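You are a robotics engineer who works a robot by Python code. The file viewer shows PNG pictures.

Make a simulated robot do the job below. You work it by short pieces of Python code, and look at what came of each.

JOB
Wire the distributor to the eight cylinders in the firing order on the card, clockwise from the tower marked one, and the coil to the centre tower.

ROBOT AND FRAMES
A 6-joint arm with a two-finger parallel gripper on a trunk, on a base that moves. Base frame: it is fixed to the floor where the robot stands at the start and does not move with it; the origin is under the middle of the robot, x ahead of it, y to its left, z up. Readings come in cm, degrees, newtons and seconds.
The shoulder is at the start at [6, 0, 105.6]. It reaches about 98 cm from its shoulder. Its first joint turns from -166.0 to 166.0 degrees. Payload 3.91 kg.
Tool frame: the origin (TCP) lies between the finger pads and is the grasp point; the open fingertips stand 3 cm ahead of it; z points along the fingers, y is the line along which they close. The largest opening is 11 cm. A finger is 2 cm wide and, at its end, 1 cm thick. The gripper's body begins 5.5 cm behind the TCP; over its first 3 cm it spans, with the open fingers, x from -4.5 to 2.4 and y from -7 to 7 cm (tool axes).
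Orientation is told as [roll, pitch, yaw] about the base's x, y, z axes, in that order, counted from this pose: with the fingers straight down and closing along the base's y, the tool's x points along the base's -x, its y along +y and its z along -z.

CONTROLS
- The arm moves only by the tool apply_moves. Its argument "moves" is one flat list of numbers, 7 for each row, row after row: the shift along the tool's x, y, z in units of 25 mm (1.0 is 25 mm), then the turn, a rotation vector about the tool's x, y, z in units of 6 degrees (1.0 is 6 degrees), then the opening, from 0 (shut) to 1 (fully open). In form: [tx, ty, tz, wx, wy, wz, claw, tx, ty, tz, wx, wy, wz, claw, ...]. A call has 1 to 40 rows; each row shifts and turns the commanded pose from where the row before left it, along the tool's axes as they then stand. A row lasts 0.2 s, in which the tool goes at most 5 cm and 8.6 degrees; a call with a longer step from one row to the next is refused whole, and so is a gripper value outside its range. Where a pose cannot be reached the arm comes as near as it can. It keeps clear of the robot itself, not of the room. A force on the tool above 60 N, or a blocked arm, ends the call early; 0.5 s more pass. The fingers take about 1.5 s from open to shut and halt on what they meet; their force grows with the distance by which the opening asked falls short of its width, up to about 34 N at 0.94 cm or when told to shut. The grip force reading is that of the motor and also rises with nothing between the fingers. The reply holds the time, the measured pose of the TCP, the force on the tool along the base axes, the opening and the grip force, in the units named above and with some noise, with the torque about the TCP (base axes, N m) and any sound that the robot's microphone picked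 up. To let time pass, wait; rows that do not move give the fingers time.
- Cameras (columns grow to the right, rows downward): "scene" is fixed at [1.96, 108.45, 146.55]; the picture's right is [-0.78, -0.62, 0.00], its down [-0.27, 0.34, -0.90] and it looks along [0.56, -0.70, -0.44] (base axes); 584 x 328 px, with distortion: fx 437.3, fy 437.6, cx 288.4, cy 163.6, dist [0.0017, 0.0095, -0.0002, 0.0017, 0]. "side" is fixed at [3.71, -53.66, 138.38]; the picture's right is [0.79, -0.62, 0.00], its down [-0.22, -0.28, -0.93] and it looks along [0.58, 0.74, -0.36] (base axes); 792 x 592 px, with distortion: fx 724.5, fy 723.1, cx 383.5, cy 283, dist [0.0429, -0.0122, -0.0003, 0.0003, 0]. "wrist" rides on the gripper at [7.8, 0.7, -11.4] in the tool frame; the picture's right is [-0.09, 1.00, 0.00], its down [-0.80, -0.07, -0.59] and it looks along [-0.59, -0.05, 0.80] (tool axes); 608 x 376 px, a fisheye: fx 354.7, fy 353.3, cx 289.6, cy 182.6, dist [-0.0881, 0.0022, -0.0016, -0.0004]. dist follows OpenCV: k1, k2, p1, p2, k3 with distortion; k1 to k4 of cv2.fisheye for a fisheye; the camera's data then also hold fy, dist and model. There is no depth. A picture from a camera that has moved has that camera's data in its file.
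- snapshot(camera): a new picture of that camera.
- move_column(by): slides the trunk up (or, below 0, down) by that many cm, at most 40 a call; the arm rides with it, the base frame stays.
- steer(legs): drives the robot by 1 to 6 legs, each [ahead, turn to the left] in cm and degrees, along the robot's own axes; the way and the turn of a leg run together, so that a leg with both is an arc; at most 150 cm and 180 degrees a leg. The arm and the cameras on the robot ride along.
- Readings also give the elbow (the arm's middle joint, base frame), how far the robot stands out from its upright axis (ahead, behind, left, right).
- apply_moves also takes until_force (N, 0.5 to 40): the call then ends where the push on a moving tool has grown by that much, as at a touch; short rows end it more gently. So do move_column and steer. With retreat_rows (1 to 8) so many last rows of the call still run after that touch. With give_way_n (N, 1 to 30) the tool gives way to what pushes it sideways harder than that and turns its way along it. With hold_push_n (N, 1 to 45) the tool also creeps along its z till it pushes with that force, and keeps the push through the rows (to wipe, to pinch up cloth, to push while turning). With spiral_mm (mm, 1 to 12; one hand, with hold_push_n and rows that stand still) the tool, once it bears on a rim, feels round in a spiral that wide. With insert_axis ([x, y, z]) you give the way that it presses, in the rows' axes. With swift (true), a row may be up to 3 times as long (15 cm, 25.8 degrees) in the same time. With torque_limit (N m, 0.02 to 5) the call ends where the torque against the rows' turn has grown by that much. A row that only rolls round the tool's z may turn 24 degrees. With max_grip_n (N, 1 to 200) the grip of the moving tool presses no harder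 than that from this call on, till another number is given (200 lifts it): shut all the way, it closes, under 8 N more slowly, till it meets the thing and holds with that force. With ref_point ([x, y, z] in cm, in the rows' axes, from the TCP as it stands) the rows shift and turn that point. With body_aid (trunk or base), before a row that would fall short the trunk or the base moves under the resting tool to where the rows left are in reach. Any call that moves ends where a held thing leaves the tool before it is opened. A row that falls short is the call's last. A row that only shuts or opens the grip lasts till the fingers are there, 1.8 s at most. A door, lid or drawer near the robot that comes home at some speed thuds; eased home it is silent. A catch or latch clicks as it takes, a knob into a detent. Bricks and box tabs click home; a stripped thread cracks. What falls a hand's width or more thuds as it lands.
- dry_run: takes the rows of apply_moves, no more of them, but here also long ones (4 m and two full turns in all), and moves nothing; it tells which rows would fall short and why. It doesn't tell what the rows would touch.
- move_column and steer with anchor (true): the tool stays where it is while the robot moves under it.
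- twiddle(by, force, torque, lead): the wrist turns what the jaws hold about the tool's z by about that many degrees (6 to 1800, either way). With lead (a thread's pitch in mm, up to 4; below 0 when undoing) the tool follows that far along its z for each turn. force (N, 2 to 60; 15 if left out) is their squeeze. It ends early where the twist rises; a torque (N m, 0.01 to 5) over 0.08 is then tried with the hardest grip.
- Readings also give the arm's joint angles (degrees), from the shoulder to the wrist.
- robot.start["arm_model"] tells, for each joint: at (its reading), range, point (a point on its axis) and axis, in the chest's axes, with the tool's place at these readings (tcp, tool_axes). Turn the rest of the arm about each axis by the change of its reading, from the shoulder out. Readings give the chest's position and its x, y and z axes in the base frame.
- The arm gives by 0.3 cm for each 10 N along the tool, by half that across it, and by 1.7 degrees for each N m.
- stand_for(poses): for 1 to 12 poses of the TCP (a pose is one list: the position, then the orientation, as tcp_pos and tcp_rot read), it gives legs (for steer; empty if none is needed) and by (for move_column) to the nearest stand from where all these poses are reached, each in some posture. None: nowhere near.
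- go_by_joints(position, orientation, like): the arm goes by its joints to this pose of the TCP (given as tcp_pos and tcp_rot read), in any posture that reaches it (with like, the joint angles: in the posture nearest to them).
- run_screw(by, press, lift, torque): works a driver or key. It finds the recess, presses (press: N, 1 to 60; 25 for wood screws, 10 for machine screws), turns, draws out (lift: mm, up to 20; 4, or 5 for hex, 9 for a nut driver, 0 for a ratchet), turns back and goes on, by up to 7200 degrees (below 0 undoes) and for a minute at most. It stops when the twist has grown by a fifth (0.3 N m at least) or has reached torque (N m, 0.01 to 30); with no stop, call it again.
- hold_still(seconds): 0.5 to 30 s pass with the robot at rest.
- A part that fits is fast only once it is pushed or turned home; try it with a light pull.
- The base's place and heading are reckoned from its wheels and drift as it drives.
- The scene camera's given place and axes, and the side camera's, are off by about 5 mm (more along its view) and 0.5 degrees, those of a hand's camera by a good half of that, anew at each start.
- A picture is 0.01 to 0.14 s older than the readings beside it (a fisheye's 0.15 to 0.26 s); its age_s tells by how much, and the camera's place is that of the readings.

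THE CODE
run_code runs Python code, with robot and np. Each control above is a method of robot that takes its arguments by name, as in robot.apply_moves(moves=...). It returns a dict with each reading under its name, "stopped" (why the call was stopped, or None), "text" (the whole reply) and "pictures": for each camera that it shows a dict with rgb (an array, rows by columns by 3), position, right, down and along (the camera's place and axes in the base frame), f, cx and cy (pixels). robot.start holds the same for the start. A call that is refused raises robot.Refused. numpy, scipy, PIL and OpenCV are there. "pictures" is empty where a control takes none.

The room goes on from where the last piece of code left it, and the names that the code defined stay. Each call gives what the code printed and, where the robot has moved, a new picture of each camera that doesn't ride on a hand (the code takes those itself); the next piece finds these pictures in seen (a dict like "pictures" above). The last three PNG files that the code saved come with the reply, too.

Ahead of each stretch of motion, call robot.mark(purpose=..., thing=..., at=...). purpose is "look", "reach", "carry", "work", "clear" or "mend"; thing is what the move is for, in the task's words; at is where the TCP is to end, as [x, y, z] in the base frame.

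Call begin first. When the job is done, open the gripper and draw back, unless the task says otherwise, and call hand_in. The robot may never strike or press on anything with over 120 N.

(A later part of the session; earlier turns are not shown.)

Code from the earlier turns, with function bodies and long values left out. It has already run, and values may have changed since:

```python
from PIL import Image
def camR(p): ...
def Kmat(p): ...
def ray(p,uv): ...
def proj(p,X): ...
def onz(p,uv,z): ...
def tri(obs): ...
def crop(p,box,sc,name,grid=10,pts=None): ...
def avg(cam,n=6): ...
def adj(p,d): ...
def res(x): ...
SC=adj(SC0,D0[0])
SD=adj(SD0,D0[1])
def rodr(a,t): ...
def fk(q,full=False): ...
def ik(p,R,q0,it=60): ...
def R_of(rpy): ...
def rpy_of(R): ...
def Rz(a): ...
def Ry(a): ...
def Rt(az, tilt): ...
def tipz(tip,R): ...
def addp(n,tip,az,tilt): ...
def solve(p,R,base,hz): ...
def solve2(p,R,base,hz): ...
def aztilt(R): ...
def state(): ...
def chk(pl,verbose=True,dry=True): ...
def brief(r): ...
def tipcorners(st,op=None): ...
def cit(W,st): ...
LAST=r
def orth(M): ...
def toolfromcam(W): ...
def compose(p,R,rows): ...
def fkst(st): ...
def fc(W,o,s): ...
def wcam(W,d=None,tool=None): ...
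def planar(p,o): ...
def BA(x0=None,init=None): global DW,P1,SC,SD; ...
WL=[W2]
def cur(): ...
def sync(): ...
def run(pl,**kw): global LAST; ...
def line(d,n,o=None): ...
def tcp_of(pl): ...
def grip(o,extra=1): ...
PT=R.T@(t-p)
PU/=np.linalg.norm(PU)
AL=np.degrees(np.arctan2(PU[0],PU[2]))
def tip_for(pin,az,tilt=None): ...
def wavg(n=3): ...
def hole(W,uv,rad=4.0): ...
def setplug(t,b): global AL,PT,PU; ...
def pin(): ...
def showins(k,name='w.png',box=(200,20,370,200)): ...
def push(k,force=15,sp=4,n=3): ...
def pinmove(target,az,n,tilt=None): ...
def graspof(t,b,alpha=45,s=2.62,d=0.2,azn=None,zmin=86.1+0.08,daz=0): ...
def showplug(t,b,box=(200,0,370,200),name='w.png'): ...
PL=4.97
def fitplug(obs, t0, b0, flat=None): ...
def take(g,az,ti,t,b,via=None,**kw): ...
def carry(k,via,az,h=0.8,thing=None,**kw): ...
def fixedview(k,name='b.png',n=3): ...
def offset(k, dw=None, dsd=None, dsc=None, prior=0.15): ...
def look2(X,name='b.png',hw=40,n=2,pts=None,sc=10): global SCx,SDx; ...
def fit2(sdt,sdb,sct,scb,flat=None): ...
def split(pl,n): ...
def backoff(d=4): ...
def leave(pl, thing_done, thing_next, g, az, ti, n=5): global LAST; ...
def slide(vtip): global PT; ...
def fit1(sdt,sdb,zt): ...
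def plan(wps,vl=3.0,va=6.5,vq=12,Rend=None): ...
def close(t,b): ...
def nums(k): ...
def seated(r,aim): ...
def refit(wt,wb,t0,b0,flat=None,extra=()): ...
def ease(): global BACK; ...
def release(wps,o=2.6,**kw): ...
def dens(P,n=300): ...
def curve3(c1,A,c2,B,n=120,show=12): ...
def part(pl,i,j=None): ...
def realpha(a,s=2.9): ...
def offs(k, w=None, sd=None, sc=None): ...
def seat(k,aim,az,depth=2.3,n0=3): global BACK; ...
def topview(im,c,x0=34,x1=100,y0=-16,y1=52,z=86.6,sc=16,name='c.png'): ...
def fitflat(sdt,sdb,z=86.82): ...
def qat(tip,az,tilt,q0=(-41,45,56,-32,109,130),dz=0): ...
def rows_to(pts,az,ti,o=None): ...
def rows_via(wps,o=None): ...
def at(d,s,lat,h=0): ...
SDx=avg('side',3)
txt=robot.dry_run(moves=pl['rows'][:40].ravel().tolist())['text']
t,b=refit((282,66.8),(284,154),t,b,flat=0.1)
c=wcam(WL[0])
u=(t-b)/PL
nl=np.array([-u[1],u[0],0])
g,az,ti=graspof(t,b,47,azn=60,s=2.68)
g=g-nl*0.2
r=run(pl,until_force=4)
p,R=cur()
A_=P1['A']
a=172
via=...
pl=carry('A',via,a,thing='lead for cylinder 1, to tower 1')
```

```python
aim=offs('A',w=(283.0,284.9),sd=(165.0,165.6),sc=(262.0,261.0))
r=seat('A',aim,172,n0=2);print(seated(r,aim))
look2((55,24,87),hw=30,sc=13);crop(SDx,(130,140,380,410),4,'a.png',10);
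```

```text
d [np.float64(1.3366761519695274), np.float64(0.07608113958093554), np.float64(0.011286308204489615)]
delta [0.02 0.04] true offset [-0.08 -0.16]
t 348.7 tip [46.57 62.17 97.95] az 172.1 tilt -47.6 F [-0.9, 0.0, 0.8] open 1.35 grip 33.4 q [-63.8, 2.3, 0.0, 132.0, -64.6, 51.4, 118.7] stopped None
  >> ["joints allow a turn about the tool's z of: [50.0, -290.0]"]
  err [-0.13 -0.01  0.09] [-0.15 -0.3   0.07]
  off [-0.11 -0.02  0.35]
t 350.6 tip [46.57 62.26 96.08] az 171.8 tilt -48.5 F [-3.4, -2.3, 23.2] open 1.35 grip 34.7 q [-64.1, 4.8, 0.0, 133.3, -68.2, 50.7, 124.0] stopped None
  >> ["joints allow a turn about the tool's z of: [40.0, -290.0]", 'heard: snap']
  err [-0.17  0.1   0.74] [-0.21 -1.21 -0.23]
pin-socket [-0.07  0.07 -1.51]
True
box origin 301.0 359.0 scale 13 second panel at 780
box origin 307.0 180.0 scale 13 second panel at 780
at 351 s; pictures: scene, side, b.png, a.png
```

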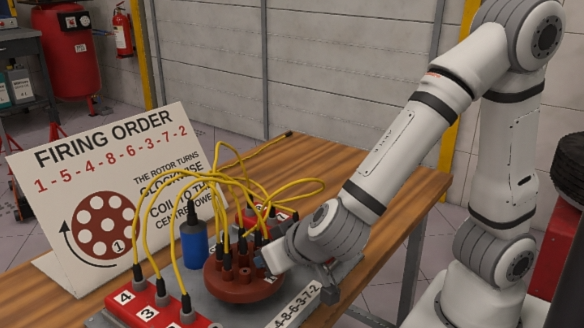

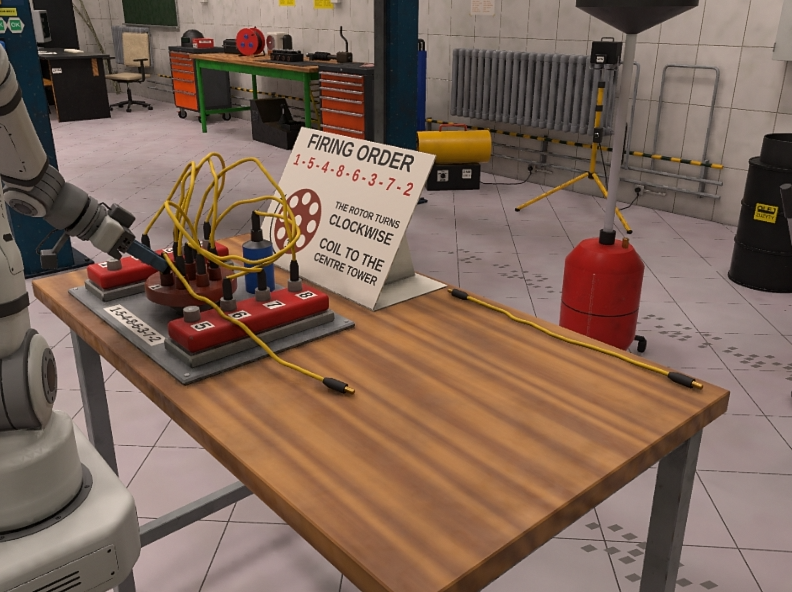

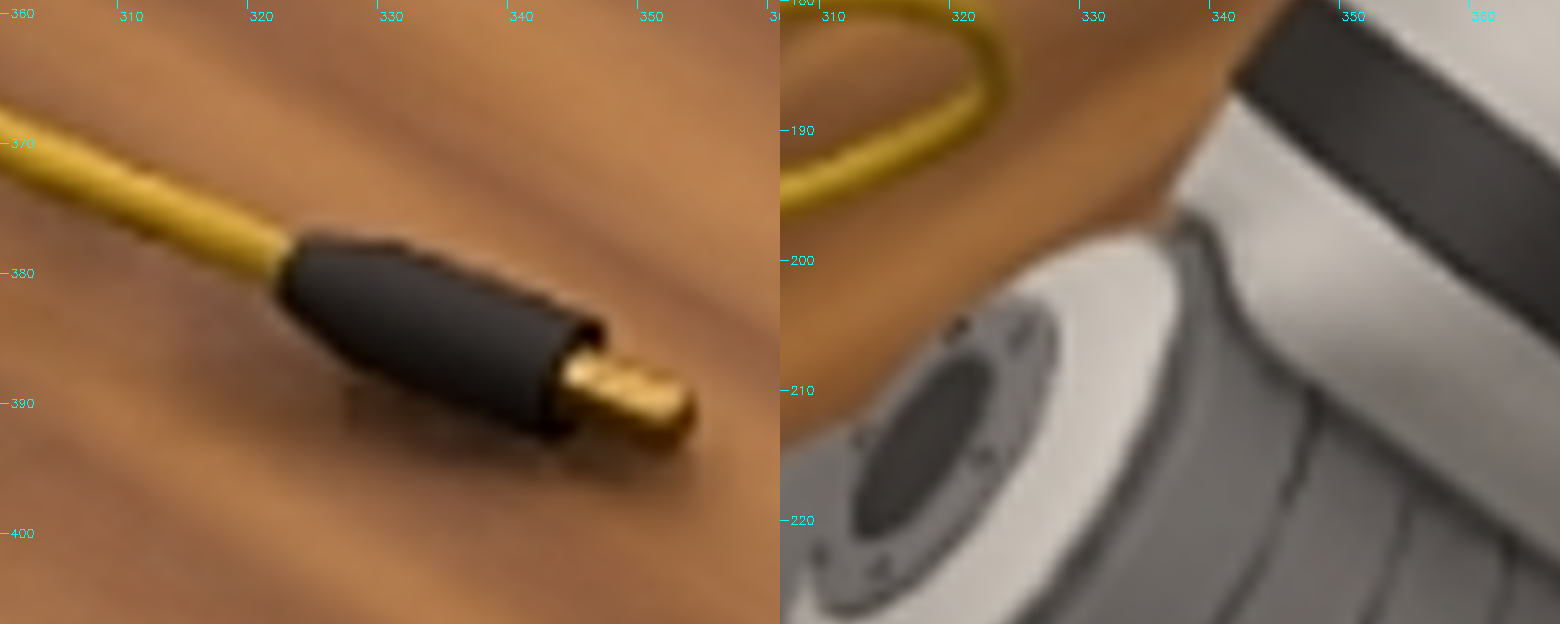

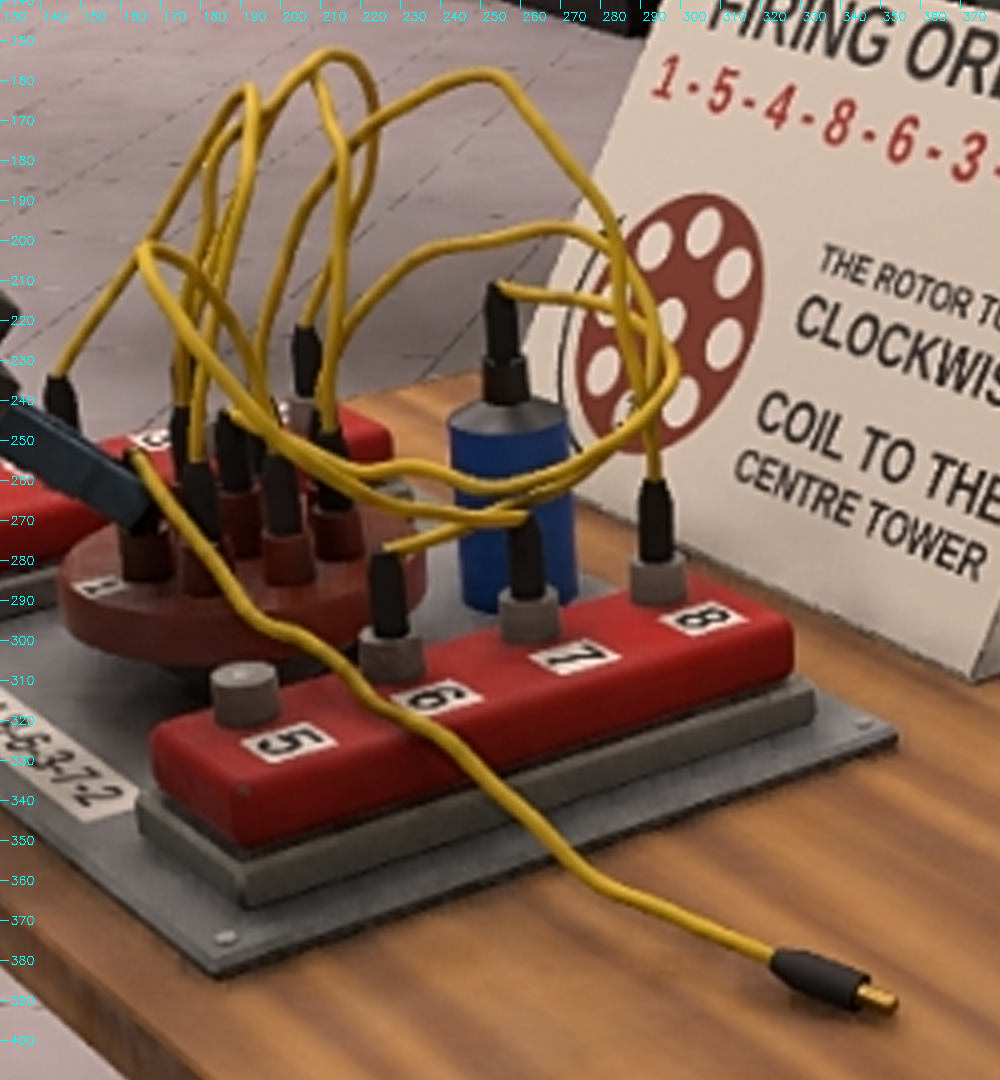

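```python
t,b=fitflat((353.2,391.0),(323.0,380.0))
g,az,ti=graspof(t,b,54,azn=300)
pl=release([backoff(4),((40,58,103),180,-26,3.0),((38.5,42,104),205,10),((49,24,98),265,28),(g+[-0.6,0.6,3.4],az,ti)],o=2.2)
txt=robot.dry_run(moves=pl['rows'][:40].ravel().tolist())['text'];print(txt,len(pl['rows']))
if 'every row' in txt:
    r=leave(pl,'lead for cylinder 1, plug in tower 1','lead for cylinder 1, free end',g,az,ti)
    WL[0]=wavg(2);showplug(t,b)
```

```text
tip [56.51 20.82 86.66] back [54.55 25.37 86.96] res [-0.6 -0.7  0.5  0.7 -0.   0.1 -1. ]
grasp [55.47 23.22 86.72] az 293.3 tilt 32.5 pitch 3.5 depth 0.10
rows 29 qmin [-69. -17. 125. -68.  40. -69.] qmax [ -1.   7. 134.   1.  82. 124.] maxstep [ 6.  5.  2.  9.  6. 12.] end [ -2.   7. 134. -52.  40. -68.] ikerr 0.000
every row is in reach 32
t 358.3 tip [55.14 23.87 89.9 ] az 293.5 tilt 32.3 F [0.3, 0.2, -0.3] open 2.97 grip 0.1 q [-2.1, 7.5, 0.0, 133.6, -52.3, 39.4, -68.2] stopped None
  >> ["joints allow a turn about the tool's z of: [240.0, -100.0]"]
  err [ 0.26  0.04 -0.21] [0.13 0.1  0.21]
proj [[283.1, 76.1], [289.2, 166.3]]
at 358 s; pictures: scene, side, w.png
```

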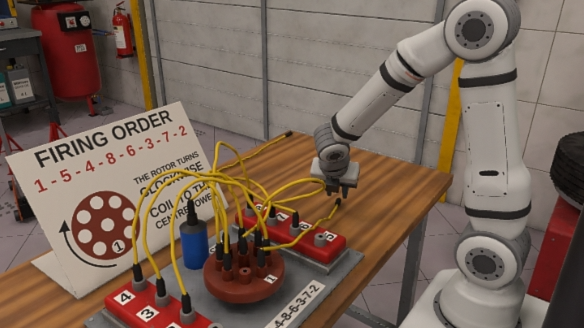

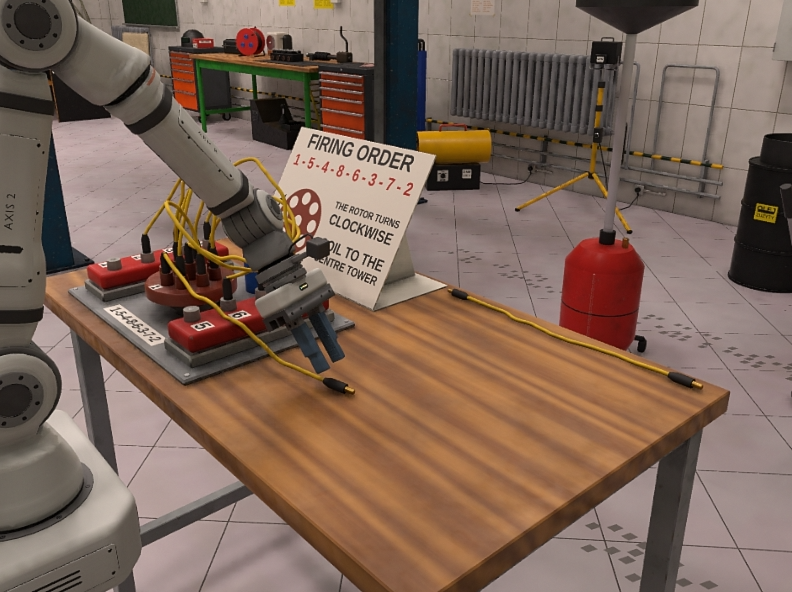

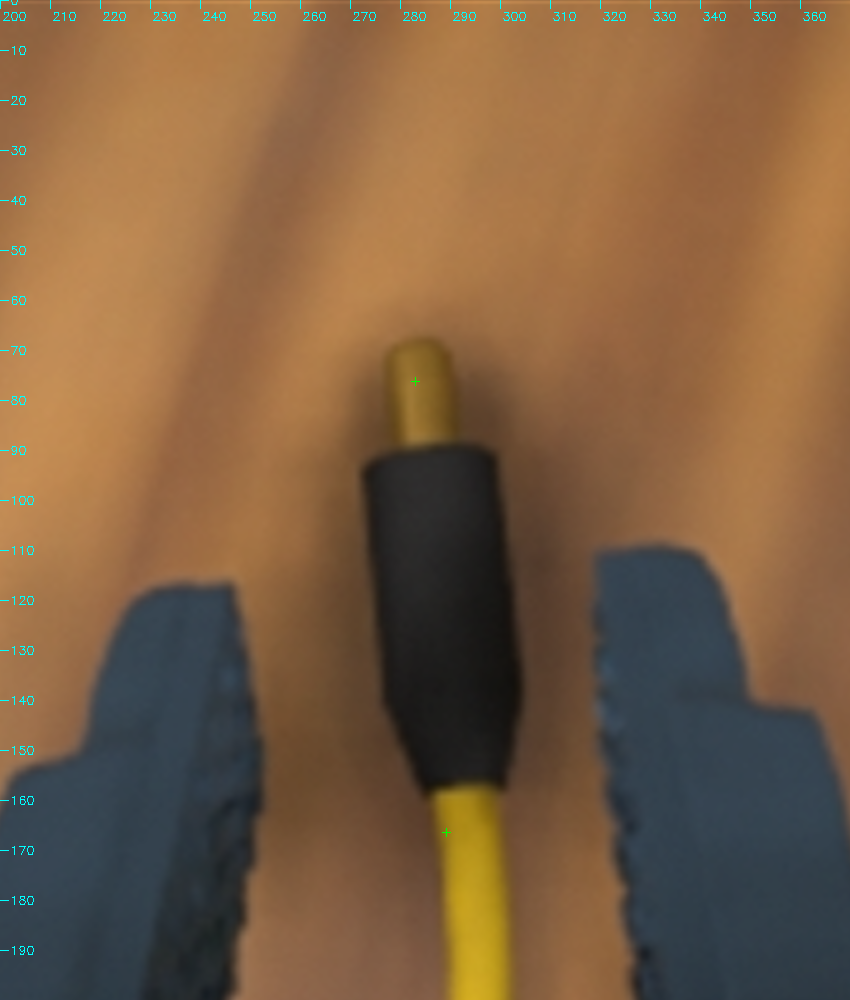

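```python
t,b=refit((283.5,68),(293,157.7),t,b,flat=0.35)
g,az,ti=graspof(t,b,54,azn=300)
print(take(g,az,ti,t,b,until_force=4))
ok=close(t,b);print(ok)
WL[0]=wavg(2);p,R=cur();showplug(p+R@PT,p+R@(PT-PL*PU))
via=[((52.5,25,93),286,28),((41,33,101),240,14),((37.5,50,109),190,0),((42,68,117),162,-22),((45,77.8,109),153,-42),(tip_for(P1['1']+[0.3,0,4],152),152,-AL)]
pl=carry('1',via,152,thing='lead from tower 1, to cylinder 1')
```

```text
tip [56.62 20.4  86.8 ] back [54.5  24.87 87.27] off [-0.22  0.12 -0.  ] res [ 0.1  0.2 -0.  -0.1  0.1 -0.4  0.3  0.3  0.  -0.9  0.5 -0.   0.7 -0.5]
grasp [55.5  22.77 86.85] az 295.4 tilt 30.6 pitch 5.4 depth 0.20
t 360.0 tip [55.41 22.68 86.89] az 294.9 tilt 30.6 F [0.3, -0.2, 0.6] open 2.97 grip 0.1 q [0.8, 11.1, 0.0, 134.8, -56.4, 33.9, -66.3] stopped None
  >> ["joints allow a turn about the tool's z of: [240.0, -100.0]"]
  err [-0.07 -0.08  0.04] [ 0.01  0.09 -0.47]
(array([ 2.18, -0.14,  4.39]), array([-1.85, -0.09,  1.47]))
t 360.7 tip [55.4  22.69 86.9 ] az 294.9 tilt 30.6 F [0.5, -0.5, 0.0] open 1.36 grip 34.3 q [0.8, 11.1, 0.0, 134.8, -56.4, 33.9, -66.3] stopped None
  >> ['mean force: [0.06, -0.02, 0.0]', "joints allow a turn about the tool's z of: [240.0, -100.0]"]
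alpha 54.03011625800435
[2.18 0.02 4.41] [-1.84  0.02  1.49]
True
proj [[281.1, 75.9], [288.9, 185.4]]
rows 36 qmin [-76. -19.  84. -56.  34. -74.] qmax [  1.  28. 135.   1.  85. 129.] maxstep [ 5.  4.  5.  6.  6. 11.] end [-76.  28.  99. -52.  80. 129.] ikerr 0.000
every row is in reach
at 361 s; pictures: scene, side, w.png
```

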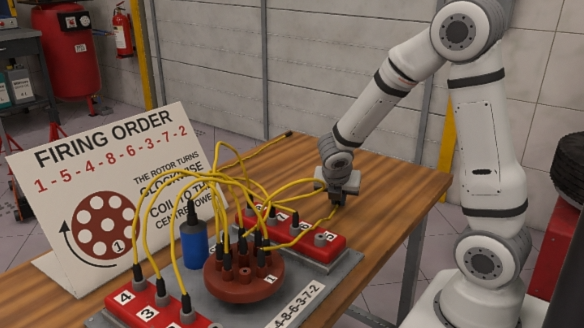

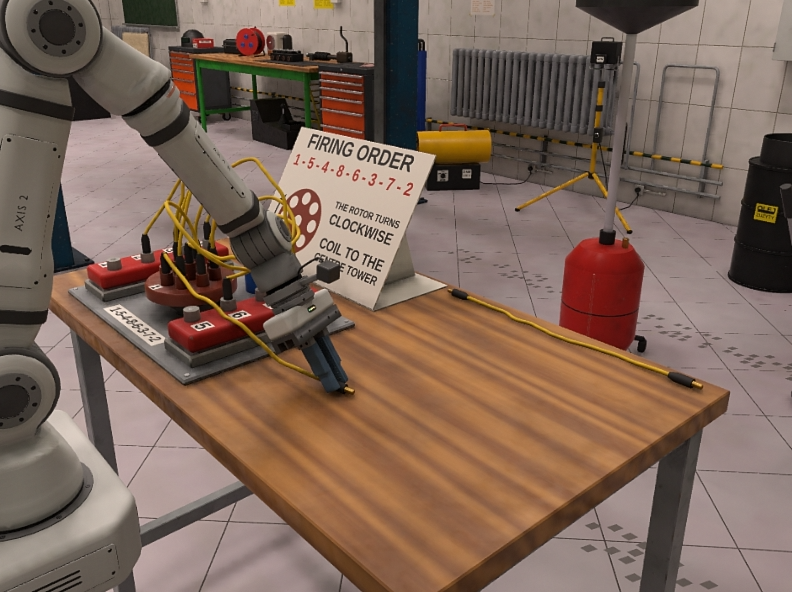

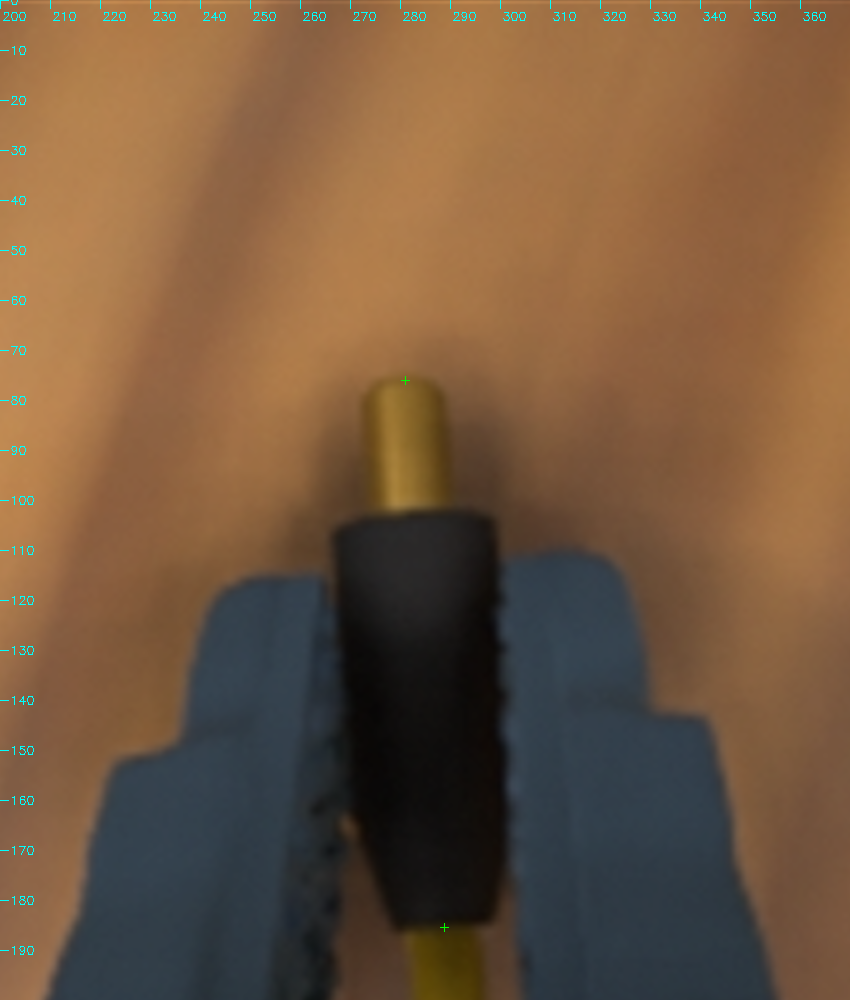

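```python
via=[((52.5,25,93),286,28),((41,33,101),240,14),((37.5,50,110),190,0),((43.5,68,119),162,-20),((46,78,110),153,-40),(tip_for(P1['1']+[0.4,0,4],152),152,-AL)]
pl=carry('1',via,152,thing='lead from tower 1, to cylinder 1')
if 'every row' in robot.dry_run(moves=pl['rows'].ravel().tolist())['text']:
    run(pl);WL[0]=wavg(2);showins('1');fixedview('1');nums('1')
```

```text
rows 37 qmin [-76. -19.  81. -56.  34. -74.] qmax [  1.  28. 135.   1.  87. 129.] maxstep [ 5.  4.  5.  6.  6. 11.] end [-76.  28.  99. -52.  80. 129.] ikerr 0.000
every row is in reach
t 368.6 tip [42.79 77.25 97.05] az 152.5 tilt -54.3 F [-0.3, 0.2, 0.6] open 1.37 grip 33.9 q [-76.9, 28.4, 0.0, 99.3, -52.5, 79.6, 129.4] stopped None
  >> ["joints allow a turn about the tool's z of: [40.0, -300.0]"]
  err [-0.36  0.05 -0.15] [-0.04 -0.25  0.52]
pin-socket [-0.33  0.07  0.66]
[[110.96, 255.95], [113.41, 259.07]]
[[215.56, 325.8], [214.73, 327.62]]
wrist pin, hole [[281.2, 75.7], [282.8, 64.5]]
at 369 s; pictures: scene, side, w.png, b.png
```

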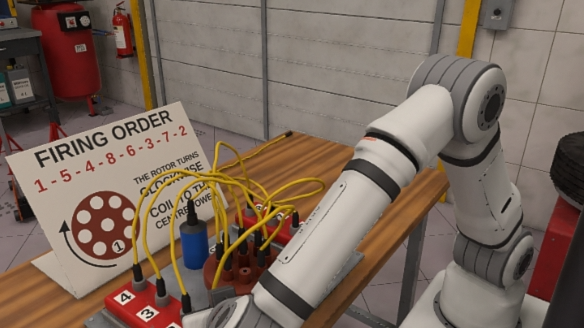

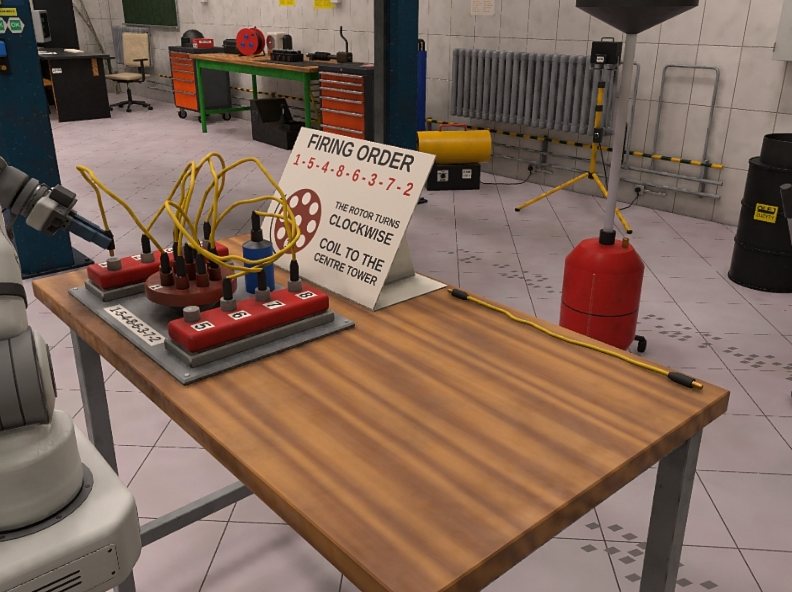

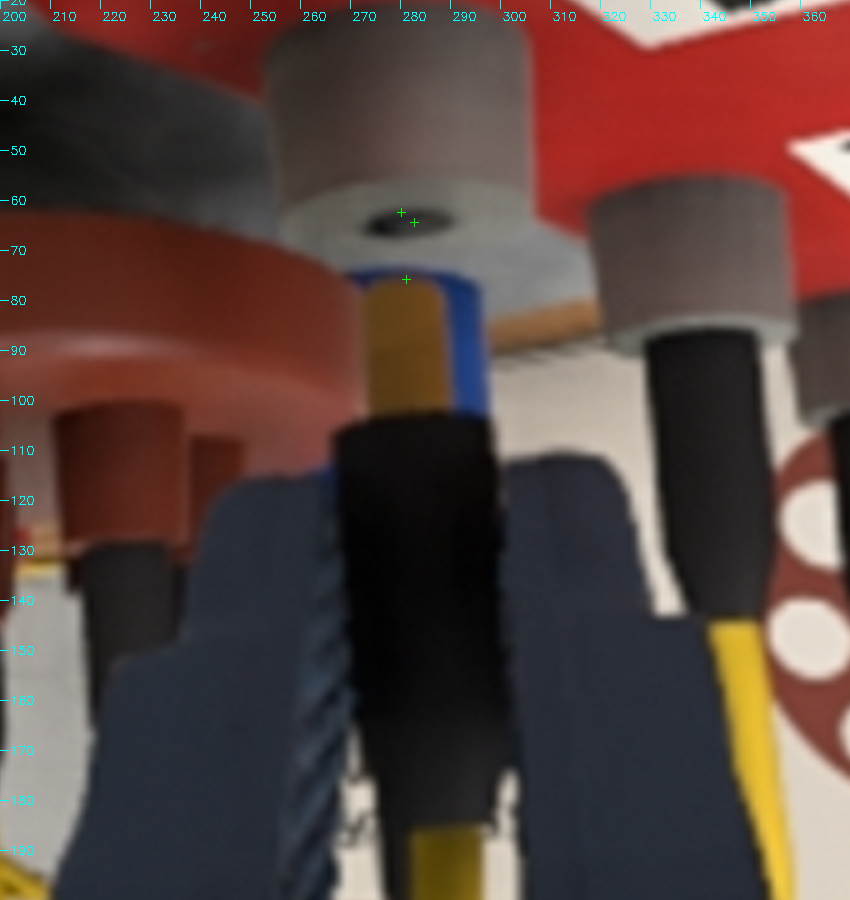

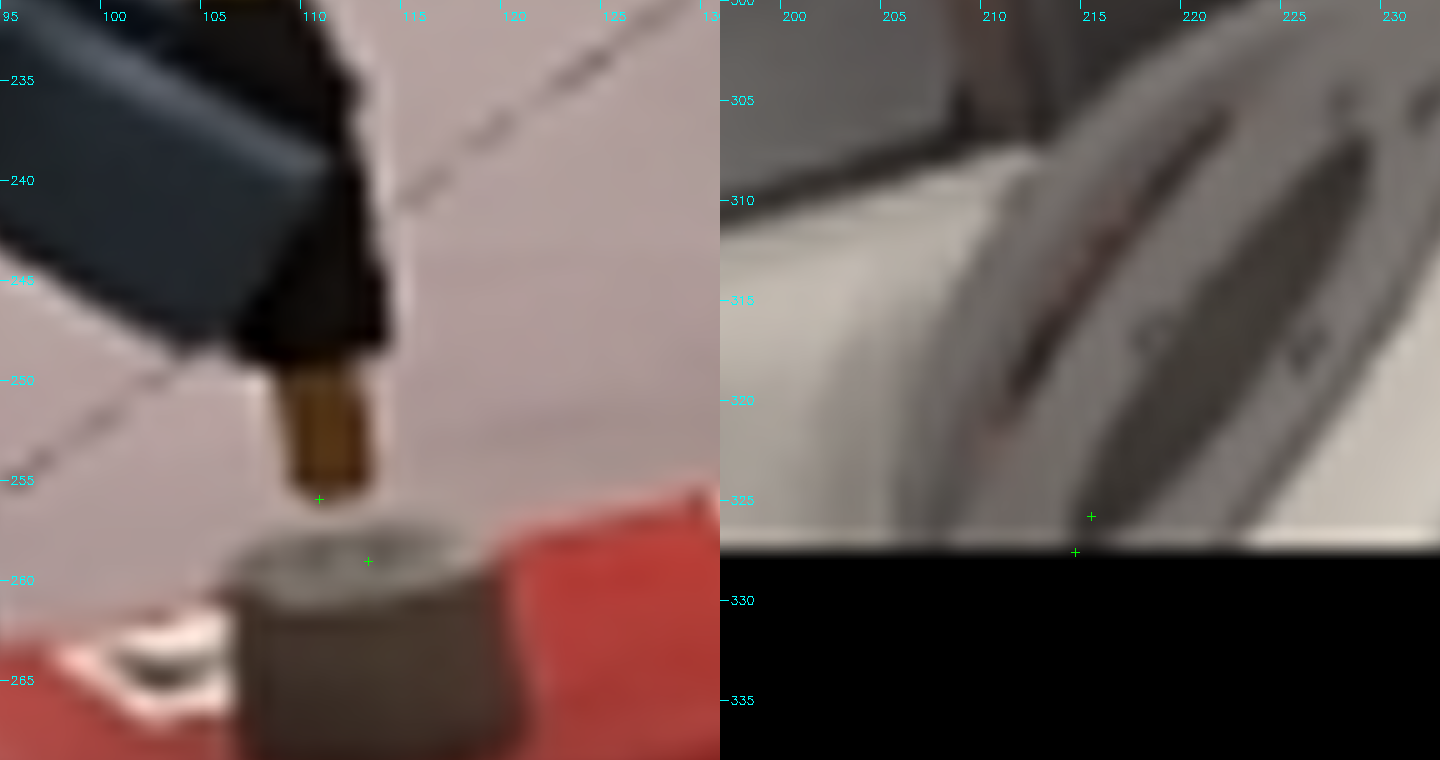

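```python
aim=offs('1',w=(280.6,281.6),sd=(111.6,113.2))
r=seat('1',aim,152,n0=2);print(seated(r,aim))
SDx=avg('side',3);SCx=avg('scene',3);crop(SDx,(60,140,280,330),6,'a.png',10)
a=crop(SDx,(440,278,485,308),18,None,5);c=crop(SDx,(660,365,710,395),18,None,5);Image.fromarray(np.hstack([a,c])).save('b.png')
crop(SCx,(170,150,340,300),6,'c.png',10);
```

```text
d [np.float64(0.5865647787144894), np.float64(0.8497520524820885), None]
delta [ 0.13 -0.05] true offset [-0.21  0.02]
t 370.1 tip [43.   77.15 96.68] az 152.0 tilt -54.2 F [0.4, 0.2, -0.5] open 1.36 grip 34.1 q [-76.7, 28.8, 0.0, 99.3, -52.5, 79.5, 129.9] stopped None
  >> ["joints allow a turn about the tool's z of: [40.0, -300.0]"]
  err [-0.01 -0.07  0.03] [-0.02 -0.19  0.  ]
  off [ 0.   -0.08  0.29]
t 371.9 tip [42.92 77.33 95.05] az 151.9 tilt -54.7 F [1.5, -0.3, 23.7] open 1.36 grip 34.0 q [-76.8, 30.6, 0.0, 99.8, -53.1, 78.4, 132.0] stopped None
  >> ["joints allow a turn about the tool's z of: [40.0, -300.0]", 'heard: snap']
  err [-0.1   0.11  0.93] [ 0.03 -0.76 -0.14]
pin-socket [-0.05  0.1  -1.35]
True
at 372 s; pictures: scene, side, a.png, b.png, c.png
```

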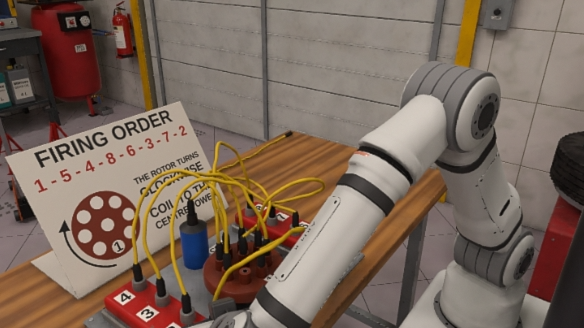

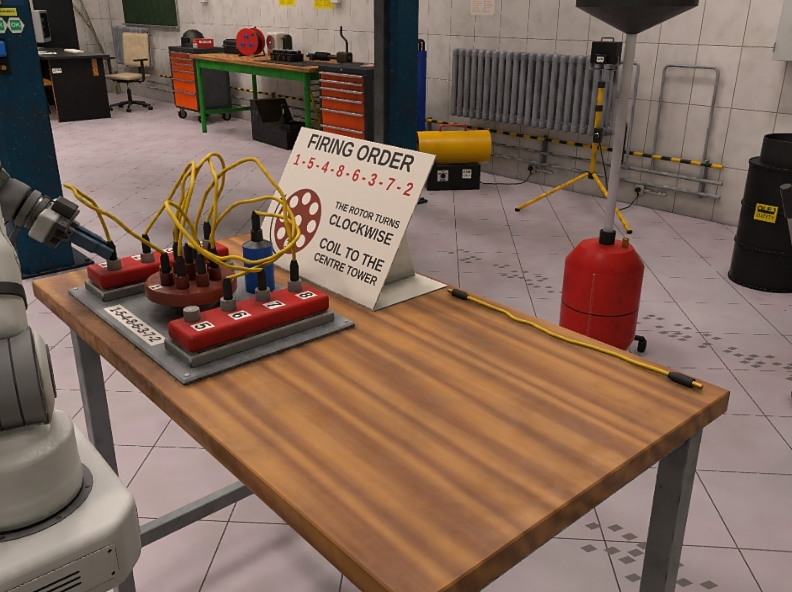

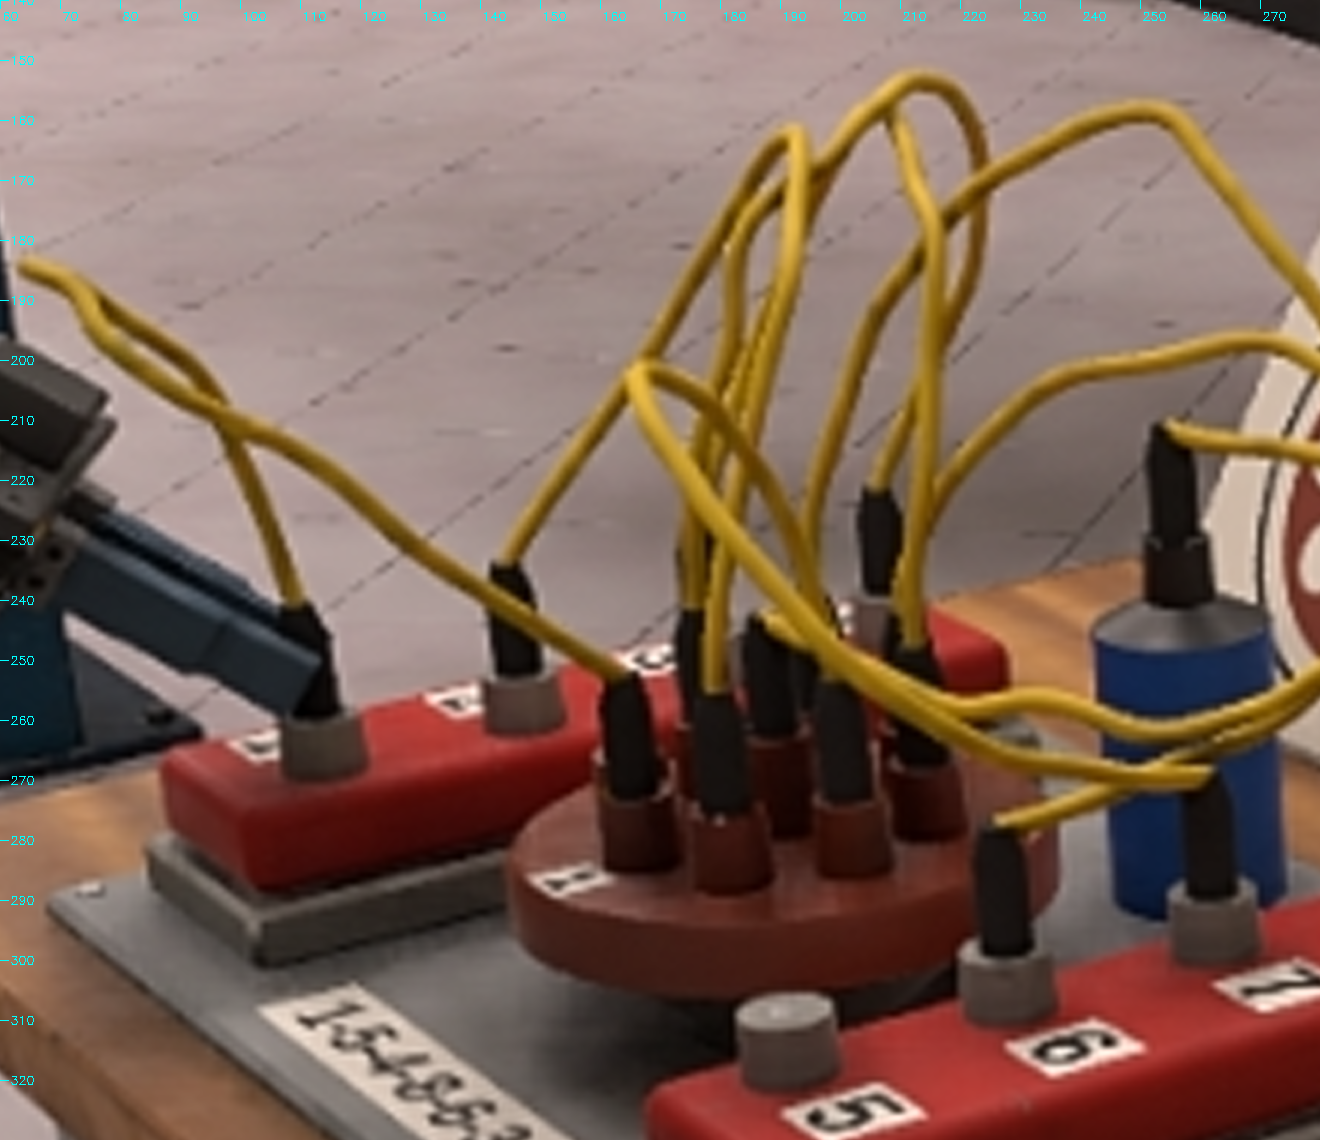

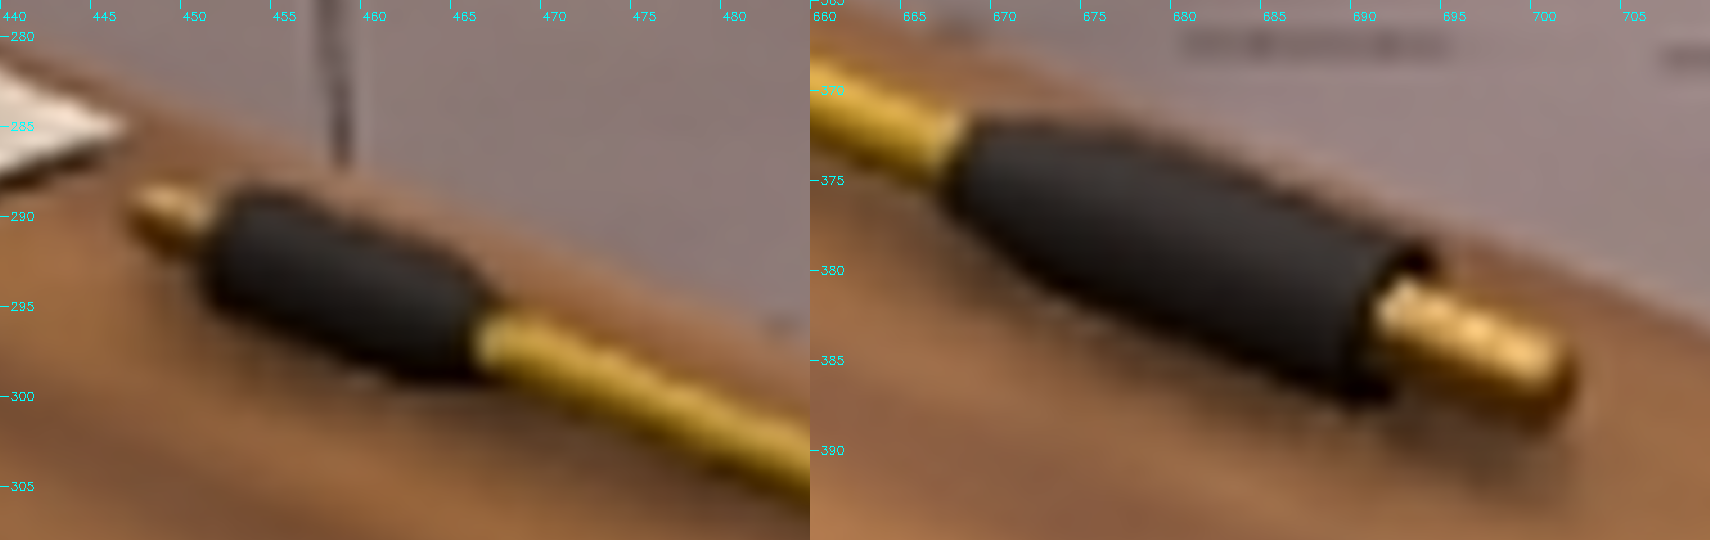

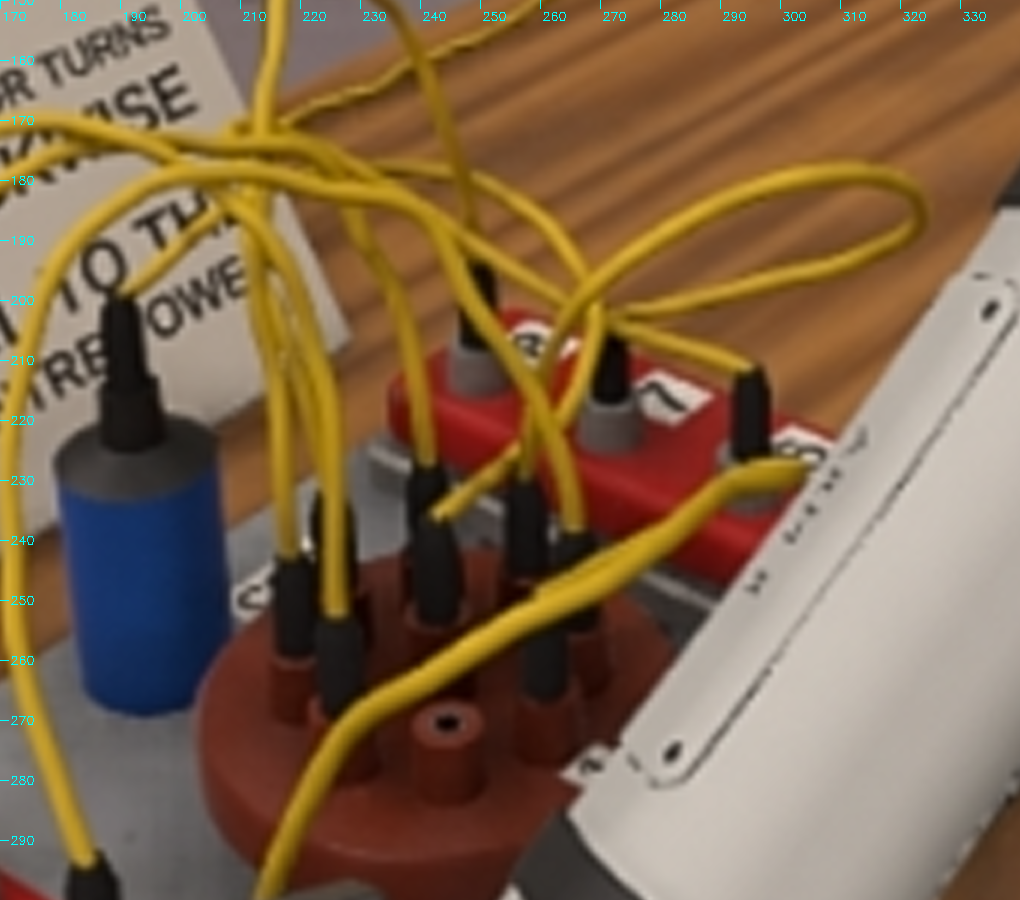

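```python
d=ray(SD,(63,184));o=SD['position'];At=P1['A']+[0,0,3.57];Ot=P1['1']+[0,0,3.57]
for s in (112,115,118,121,124,127):
    X=o+s*d;print(X.round(1),np.linalg.norm(X-At).round(1),np.linalg.norm(X-Ot).round(1),proj(SC,X).round())
print(tri([(SD,(97,209)),(SC,(283,236))]),tri([(SD,(92,202)),(SC,(228,270))]),tri([(SD,(76,195)),(SC,(303,227))]))
t,b=fitflat((447.3,289.5),(467,296.8))
for al in (45,55,62):
    g,az,ti=graspof(t,b,al,azn=90)
    for dz in (0,-10): print(al,dz,qat(g,az+dz,ti,q0=(10,55,55,30,70,60)),qat(g+[-0.5,-1.5,3.5],az+dz,ti,q0=(10,55,55,30,70,60)))
t2,b2=fitflat((701.6,386.2),(668,374.5))
for al in (45,55,65):
    g2,az2,ti2=graspof(t2,b2,al,azn=270);print(al,qat(g2,az2,ti2,q0=(20,70,25,-30,70,-60)))
for az_ in (265,275,285,295):
    print('5',az_,[qat(P1['5']+[0,0,1.2],az_,-al,q0=(11,19,123,68,75,-141)) for al in (45,55)])
```

```text
[ 30.5  53.  114.3] 24.7 32.1 [374. 180.]
[ 31.2  55.8 113.7] 22.8 29.4 [360. 188.]
[ 31.9  58.6 113. ] 21.2 26.7 [346. 198.]
[ 32.6  61.5 112.4] 20.0 24.1 [332. 207.]
[ 33.3  64.3 111.7] 19.2 21.6 [317. 217.]
[ 34.   67.2 111.1] 18.8 19.3 [301. 228.]
(array([ 38.38,  65.88, 106.76]), [array([ 0.9, -1.1]), array([0.8, 1.2])]) (array([ 40.49,  75.82, 105.43]), [array([ 0.5, -0.6]), array([0.4, 0.8])]) (array([ 35.21,  65.14, 109.6 ]), [array([ 0.2, -0.3]), array([0.2, 0.3])])
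tip [93.23 40.84 86.79] back [93.62 35.88 86.84] res [ 0.1  0.2 -0.1 -0.2 -0.   0.   0.2]
grasp [93.44 38.23 86.88] az 94.4 tilt 44.4 pitch 0.6 depth -0.06
45 0 (array([10., 75., 22., 42., 94., 76.]), np.float64(0.133)) (array([11., 72., 22., 41., 96., 77.]), np.float64(0.137))
45 -10 (array([10., 76., 19., 44., 89., 85.]), np.float64(0.084)) (array([11., 78., 10., 44., 95., 89.]), np.float64(0.05))
grasp [93.44 38.23 86.75] az 94.4 tilt 34.4 pitch 0.6 depth 0.07
55 0 (array([ 7., 73., 22., 32., 92., 79.]), np.float64(0.117)) (array([ 8., 70., 22., 32., 94., 79.]), np.float64(0.123))
55 -10 (array([ 7., 72., 25., 34., 85., 86.]), np.float64(0.033)) (array([ 9., 70., 22., 34., 89., 87.]), np.float64(0.043))
grasp [93.44 38.22 86.64] az 94.4 tilt 27.4 pitch 0.6 depth 0.18
62 0 (array([ 6., 72., 22., 26., 90., 81.]), np.float64(0.108)) (array([ 7., 69., 22., 26., 93., 81.]), np.float64(0.114))
62 -10 (array([ 6., 72., 22., 27., 86., 90.]), np.float64(0.044)) (array([ 7., 69., 22., 27., 89., 90.]), np.float64(0.05))
tip [96.31 -8.93 86.81] back [95.75 -3.99 86.82] res [ 0.2  0.3 -0.2 -0.3  0.  -0.   0.4]
grasp [96.01 -6.33 86.88] az 276.4 tilt 44.8 pitch 0.2 depth -0.07
45 (array([  18.,   73.,   25.,  -42.,   67., -102.]), np.float64(0.189))
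grasp [96.01 -6.33 86.75] az 276.4 tilt 34.8 pitch 0.2 depth 0.07
55 (array([  20.,   72.,   25.,  -31.,   70., -108.]), np.float64(0.239))
grasp [96.01 -6.33 86.62] az 276.4 tilt 24.8 pitch 0.2 depth 0.20
65 (array([  22.,   71.,   25.,  -21.,   73., -113.]), np.float64(0.296))
5 265 [(array([   7.,   -3.,  143.,   56.,   58., -130.]), np.float64(0.0)), (array([  13.,    1.,  145.,   64.,   65., -142.]), np.float64(0.0))]
5 275 [(array([   7.,    0.,  139.,   51.,   63., -134.]), np.float64(0.0)), (array([  12.,    5.,  140.,   57.,   70., -144.]), np.float64(0.0))]
5 285 [(array([   6.,    4.,  134.,   46.,   68., -137.]), np.float64(0.0)), (array([  10.,    9.,  135.,   51.,   74., -145.]), np.float64(0.0))]
5 295 [(array([   4.,    7.,  130.,   41.,   72., -141.]), np.float64(0.0)), (array([   7.,   12.,  130.,   46.,   79., -147.]), np.float64(0.0))]
at 372 s; pictures: none, as the robot has not moved
```

```python
for al in (50,56):
    for dz in (-14,-18,-22,-26):
        g,az,ti=graspof(t,b,al,azn=90,daz=dz);print('   ',al,dz,qat(g,az,ti,q0=(10,55,55,30,70,60)),qat(g+[-0.8,-1.3,3.5],az,ti,q0=(10,55,55,30,70,60)))
print(LAST['text'])
```

```text
grasp [93.44 38.23 86.82] az 80.4 tilt 39.4 pitch 0.6 depth 0.00
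    50 -14 (array([ 9., 74., 21., 40., 85., 89.]), np.float64(0.0)) (array([10., 70., 24., 39., 86., 89.]), np.float64(0.0))
grasp [93.44 38.23 86.82] az 76.4 tilt 39.4 pitch 0.6 depth 0.00
    50 -18 (array([ 9., 68., 33., 40., 78., 88.]), np.float64(0.0)) (array([10., 65., 34., 40., 80., 88.]), np.float64(0.0))
grasp [93.44 38.23 86.82] az 72.4 tilt 39.4 pitch 0.6 depth 0.00
    50 -22 (array([ 9., 65., 40., 41., 72., 89.]), np.float64(0.0)) (array([10., 62., 41., 40., 75., 89.]), np.float64(0.0))
grasp [93.44 38.23 86.82] az 68.4 tilt 39.4 pitch 0.6 depth 0.00
    50 -26 (array([ 8., 62., 45., 42., 67., 90.]), np.float64(0.0)) (array([ 9., 59., 46., 41., 70., 91.]), np.float64(0.0))
grasp [93.44 38.23 86.73] az 80.4 tilt 33.4 pitch 0.6 depth 0.09
    56 -14 (array([ 7., 76., 15., 33., 87., 93.]), np.float64(0.0)) (array([ 8., 71., 19., 33., 88., 92.]), np.float64(0.0))
grasp [93.44 38.23 86.73] az 76.4 tilt 33.4 pitch 0.6 depth 0.09
    56 -18 (array([ 7., 69., 29., 34., 79., 92.]), np.float64(0.0)) (array([ 8., 66., 30., 34., 81., 92.]), np.float64(0.0))
grasp [93.44 38.23 86.73] az 72.4 tilt 33.4 pitch 0.6 depth 0.09
    56 -22 (array([ 7., 66., 36., 34., 74., 94.]), np.float64(0.0)) (array([ 8., 62., 37., 34., 76., 94.]), np.float64(0.0))
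grasp [93.44 38.23 86.73] az 68.4 tilt 33.4 pitch 0.6 depth 0.09
    56 -26 (array([ 7., 63., 42., 34., 69., 95.]), np.float64(0.0)) (array([ 8., 60., 42., 34., 72., 96.]), np.float64(0.0))
t: 371.9
tcp_pos: [40.69, 78.44, 96.75]
tcp_rot: [0.6, -54.7, -28.6]
ft_force: [1.5, -0.3, 23.7]
wrist_torque: [-0.21, -0.47, 0.0]
opening: 1.36
grip_force: 34.0
joint angles: [-76.8, 30.6, 0.0, 99.8, -53.1, 78.4, 132.0]
elbow: [19.73, 56.68, 129.78]
joints allow a turn about the tool's z of: [40.0, -300.0]
trunk travel left (down, up): [-39.6, 21.4]
robot x, y, heading: [9.21, 33.02, 1.4]
stands out: [36.3, 26.0, 59.0, 26.3]
chest position: [8.91, 33.02, 97.03]
chest axes: [[0.9997, 0.0254, 0.0008], [-0.0254, 0.9997, 0.0011], [-0.0008, -0.0012, 1.0]]
heard: snap
at 372 s; pictures: none, as the robot has not moved
```

```python
g,az,ti=graspof(t,b,56,azn=90,daz=-22)
pl=release([backoff(4),((39,81,108),150,-48,3.0),((44,70,120),140,-26),((62,41,119),108,4),((84,32,101),78,28),(g+[-0.8,-1.3,3.5],az,ti)],o=2.4)
txt=robot.dry_run(moves=pl['rows'][:40].ravel().tolist())['text'];print(txt,len(pl['rows']))
if 'every row' in txt:
    r=leave(pl,'lead for cylinder 1, plug in cylinder 1','lead for cylinder 5, cylinder end',g,az,ti)
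    WL[0]=wavg(2);showplug(t,b,(180,0,390,200));look2((42,65,102),hw=70,sc=6)
```

```text
grasp [93.44 38.23 86.73] az 72.4 tilt 33.4 pitch 0.6 depth 0.09
rows 41 qmin [-80.   3.  37. -53.  76.  80.] qmax [ 12.  62. 100.  34.  99. 132.] maxstep [5. 4. 4. 3. 3. 4.] end [ 8. 62. 37. 34. 76. 94.] ikerr 0.000
every row is in reach 44
t 382.1 tip [92.46 36.77 89.8 ] az 72.2 tilt 33.2 F [-0.1, 0.6, -0.7] open 2.95 grip 0.2 q [8.3, 61.8, 0.0, 38.9, 33.8, 75.2, 93.3] stopped None
  >> ["joints allow a turn about the tool's z of: [70.0, -260.0]"]
  err [-0.17 -0.14 -0.43] [-0.18  0.12 -0.2 ]
proj [[273.6, 64.0], [315.1, 144.0]]
box origin 56.0 177.0 scale 6 second panel at 840
box origin 200.0 194.0 scale 6 second panel at 840
at 382 s; pictures: scene, side, w.png, b.png
```

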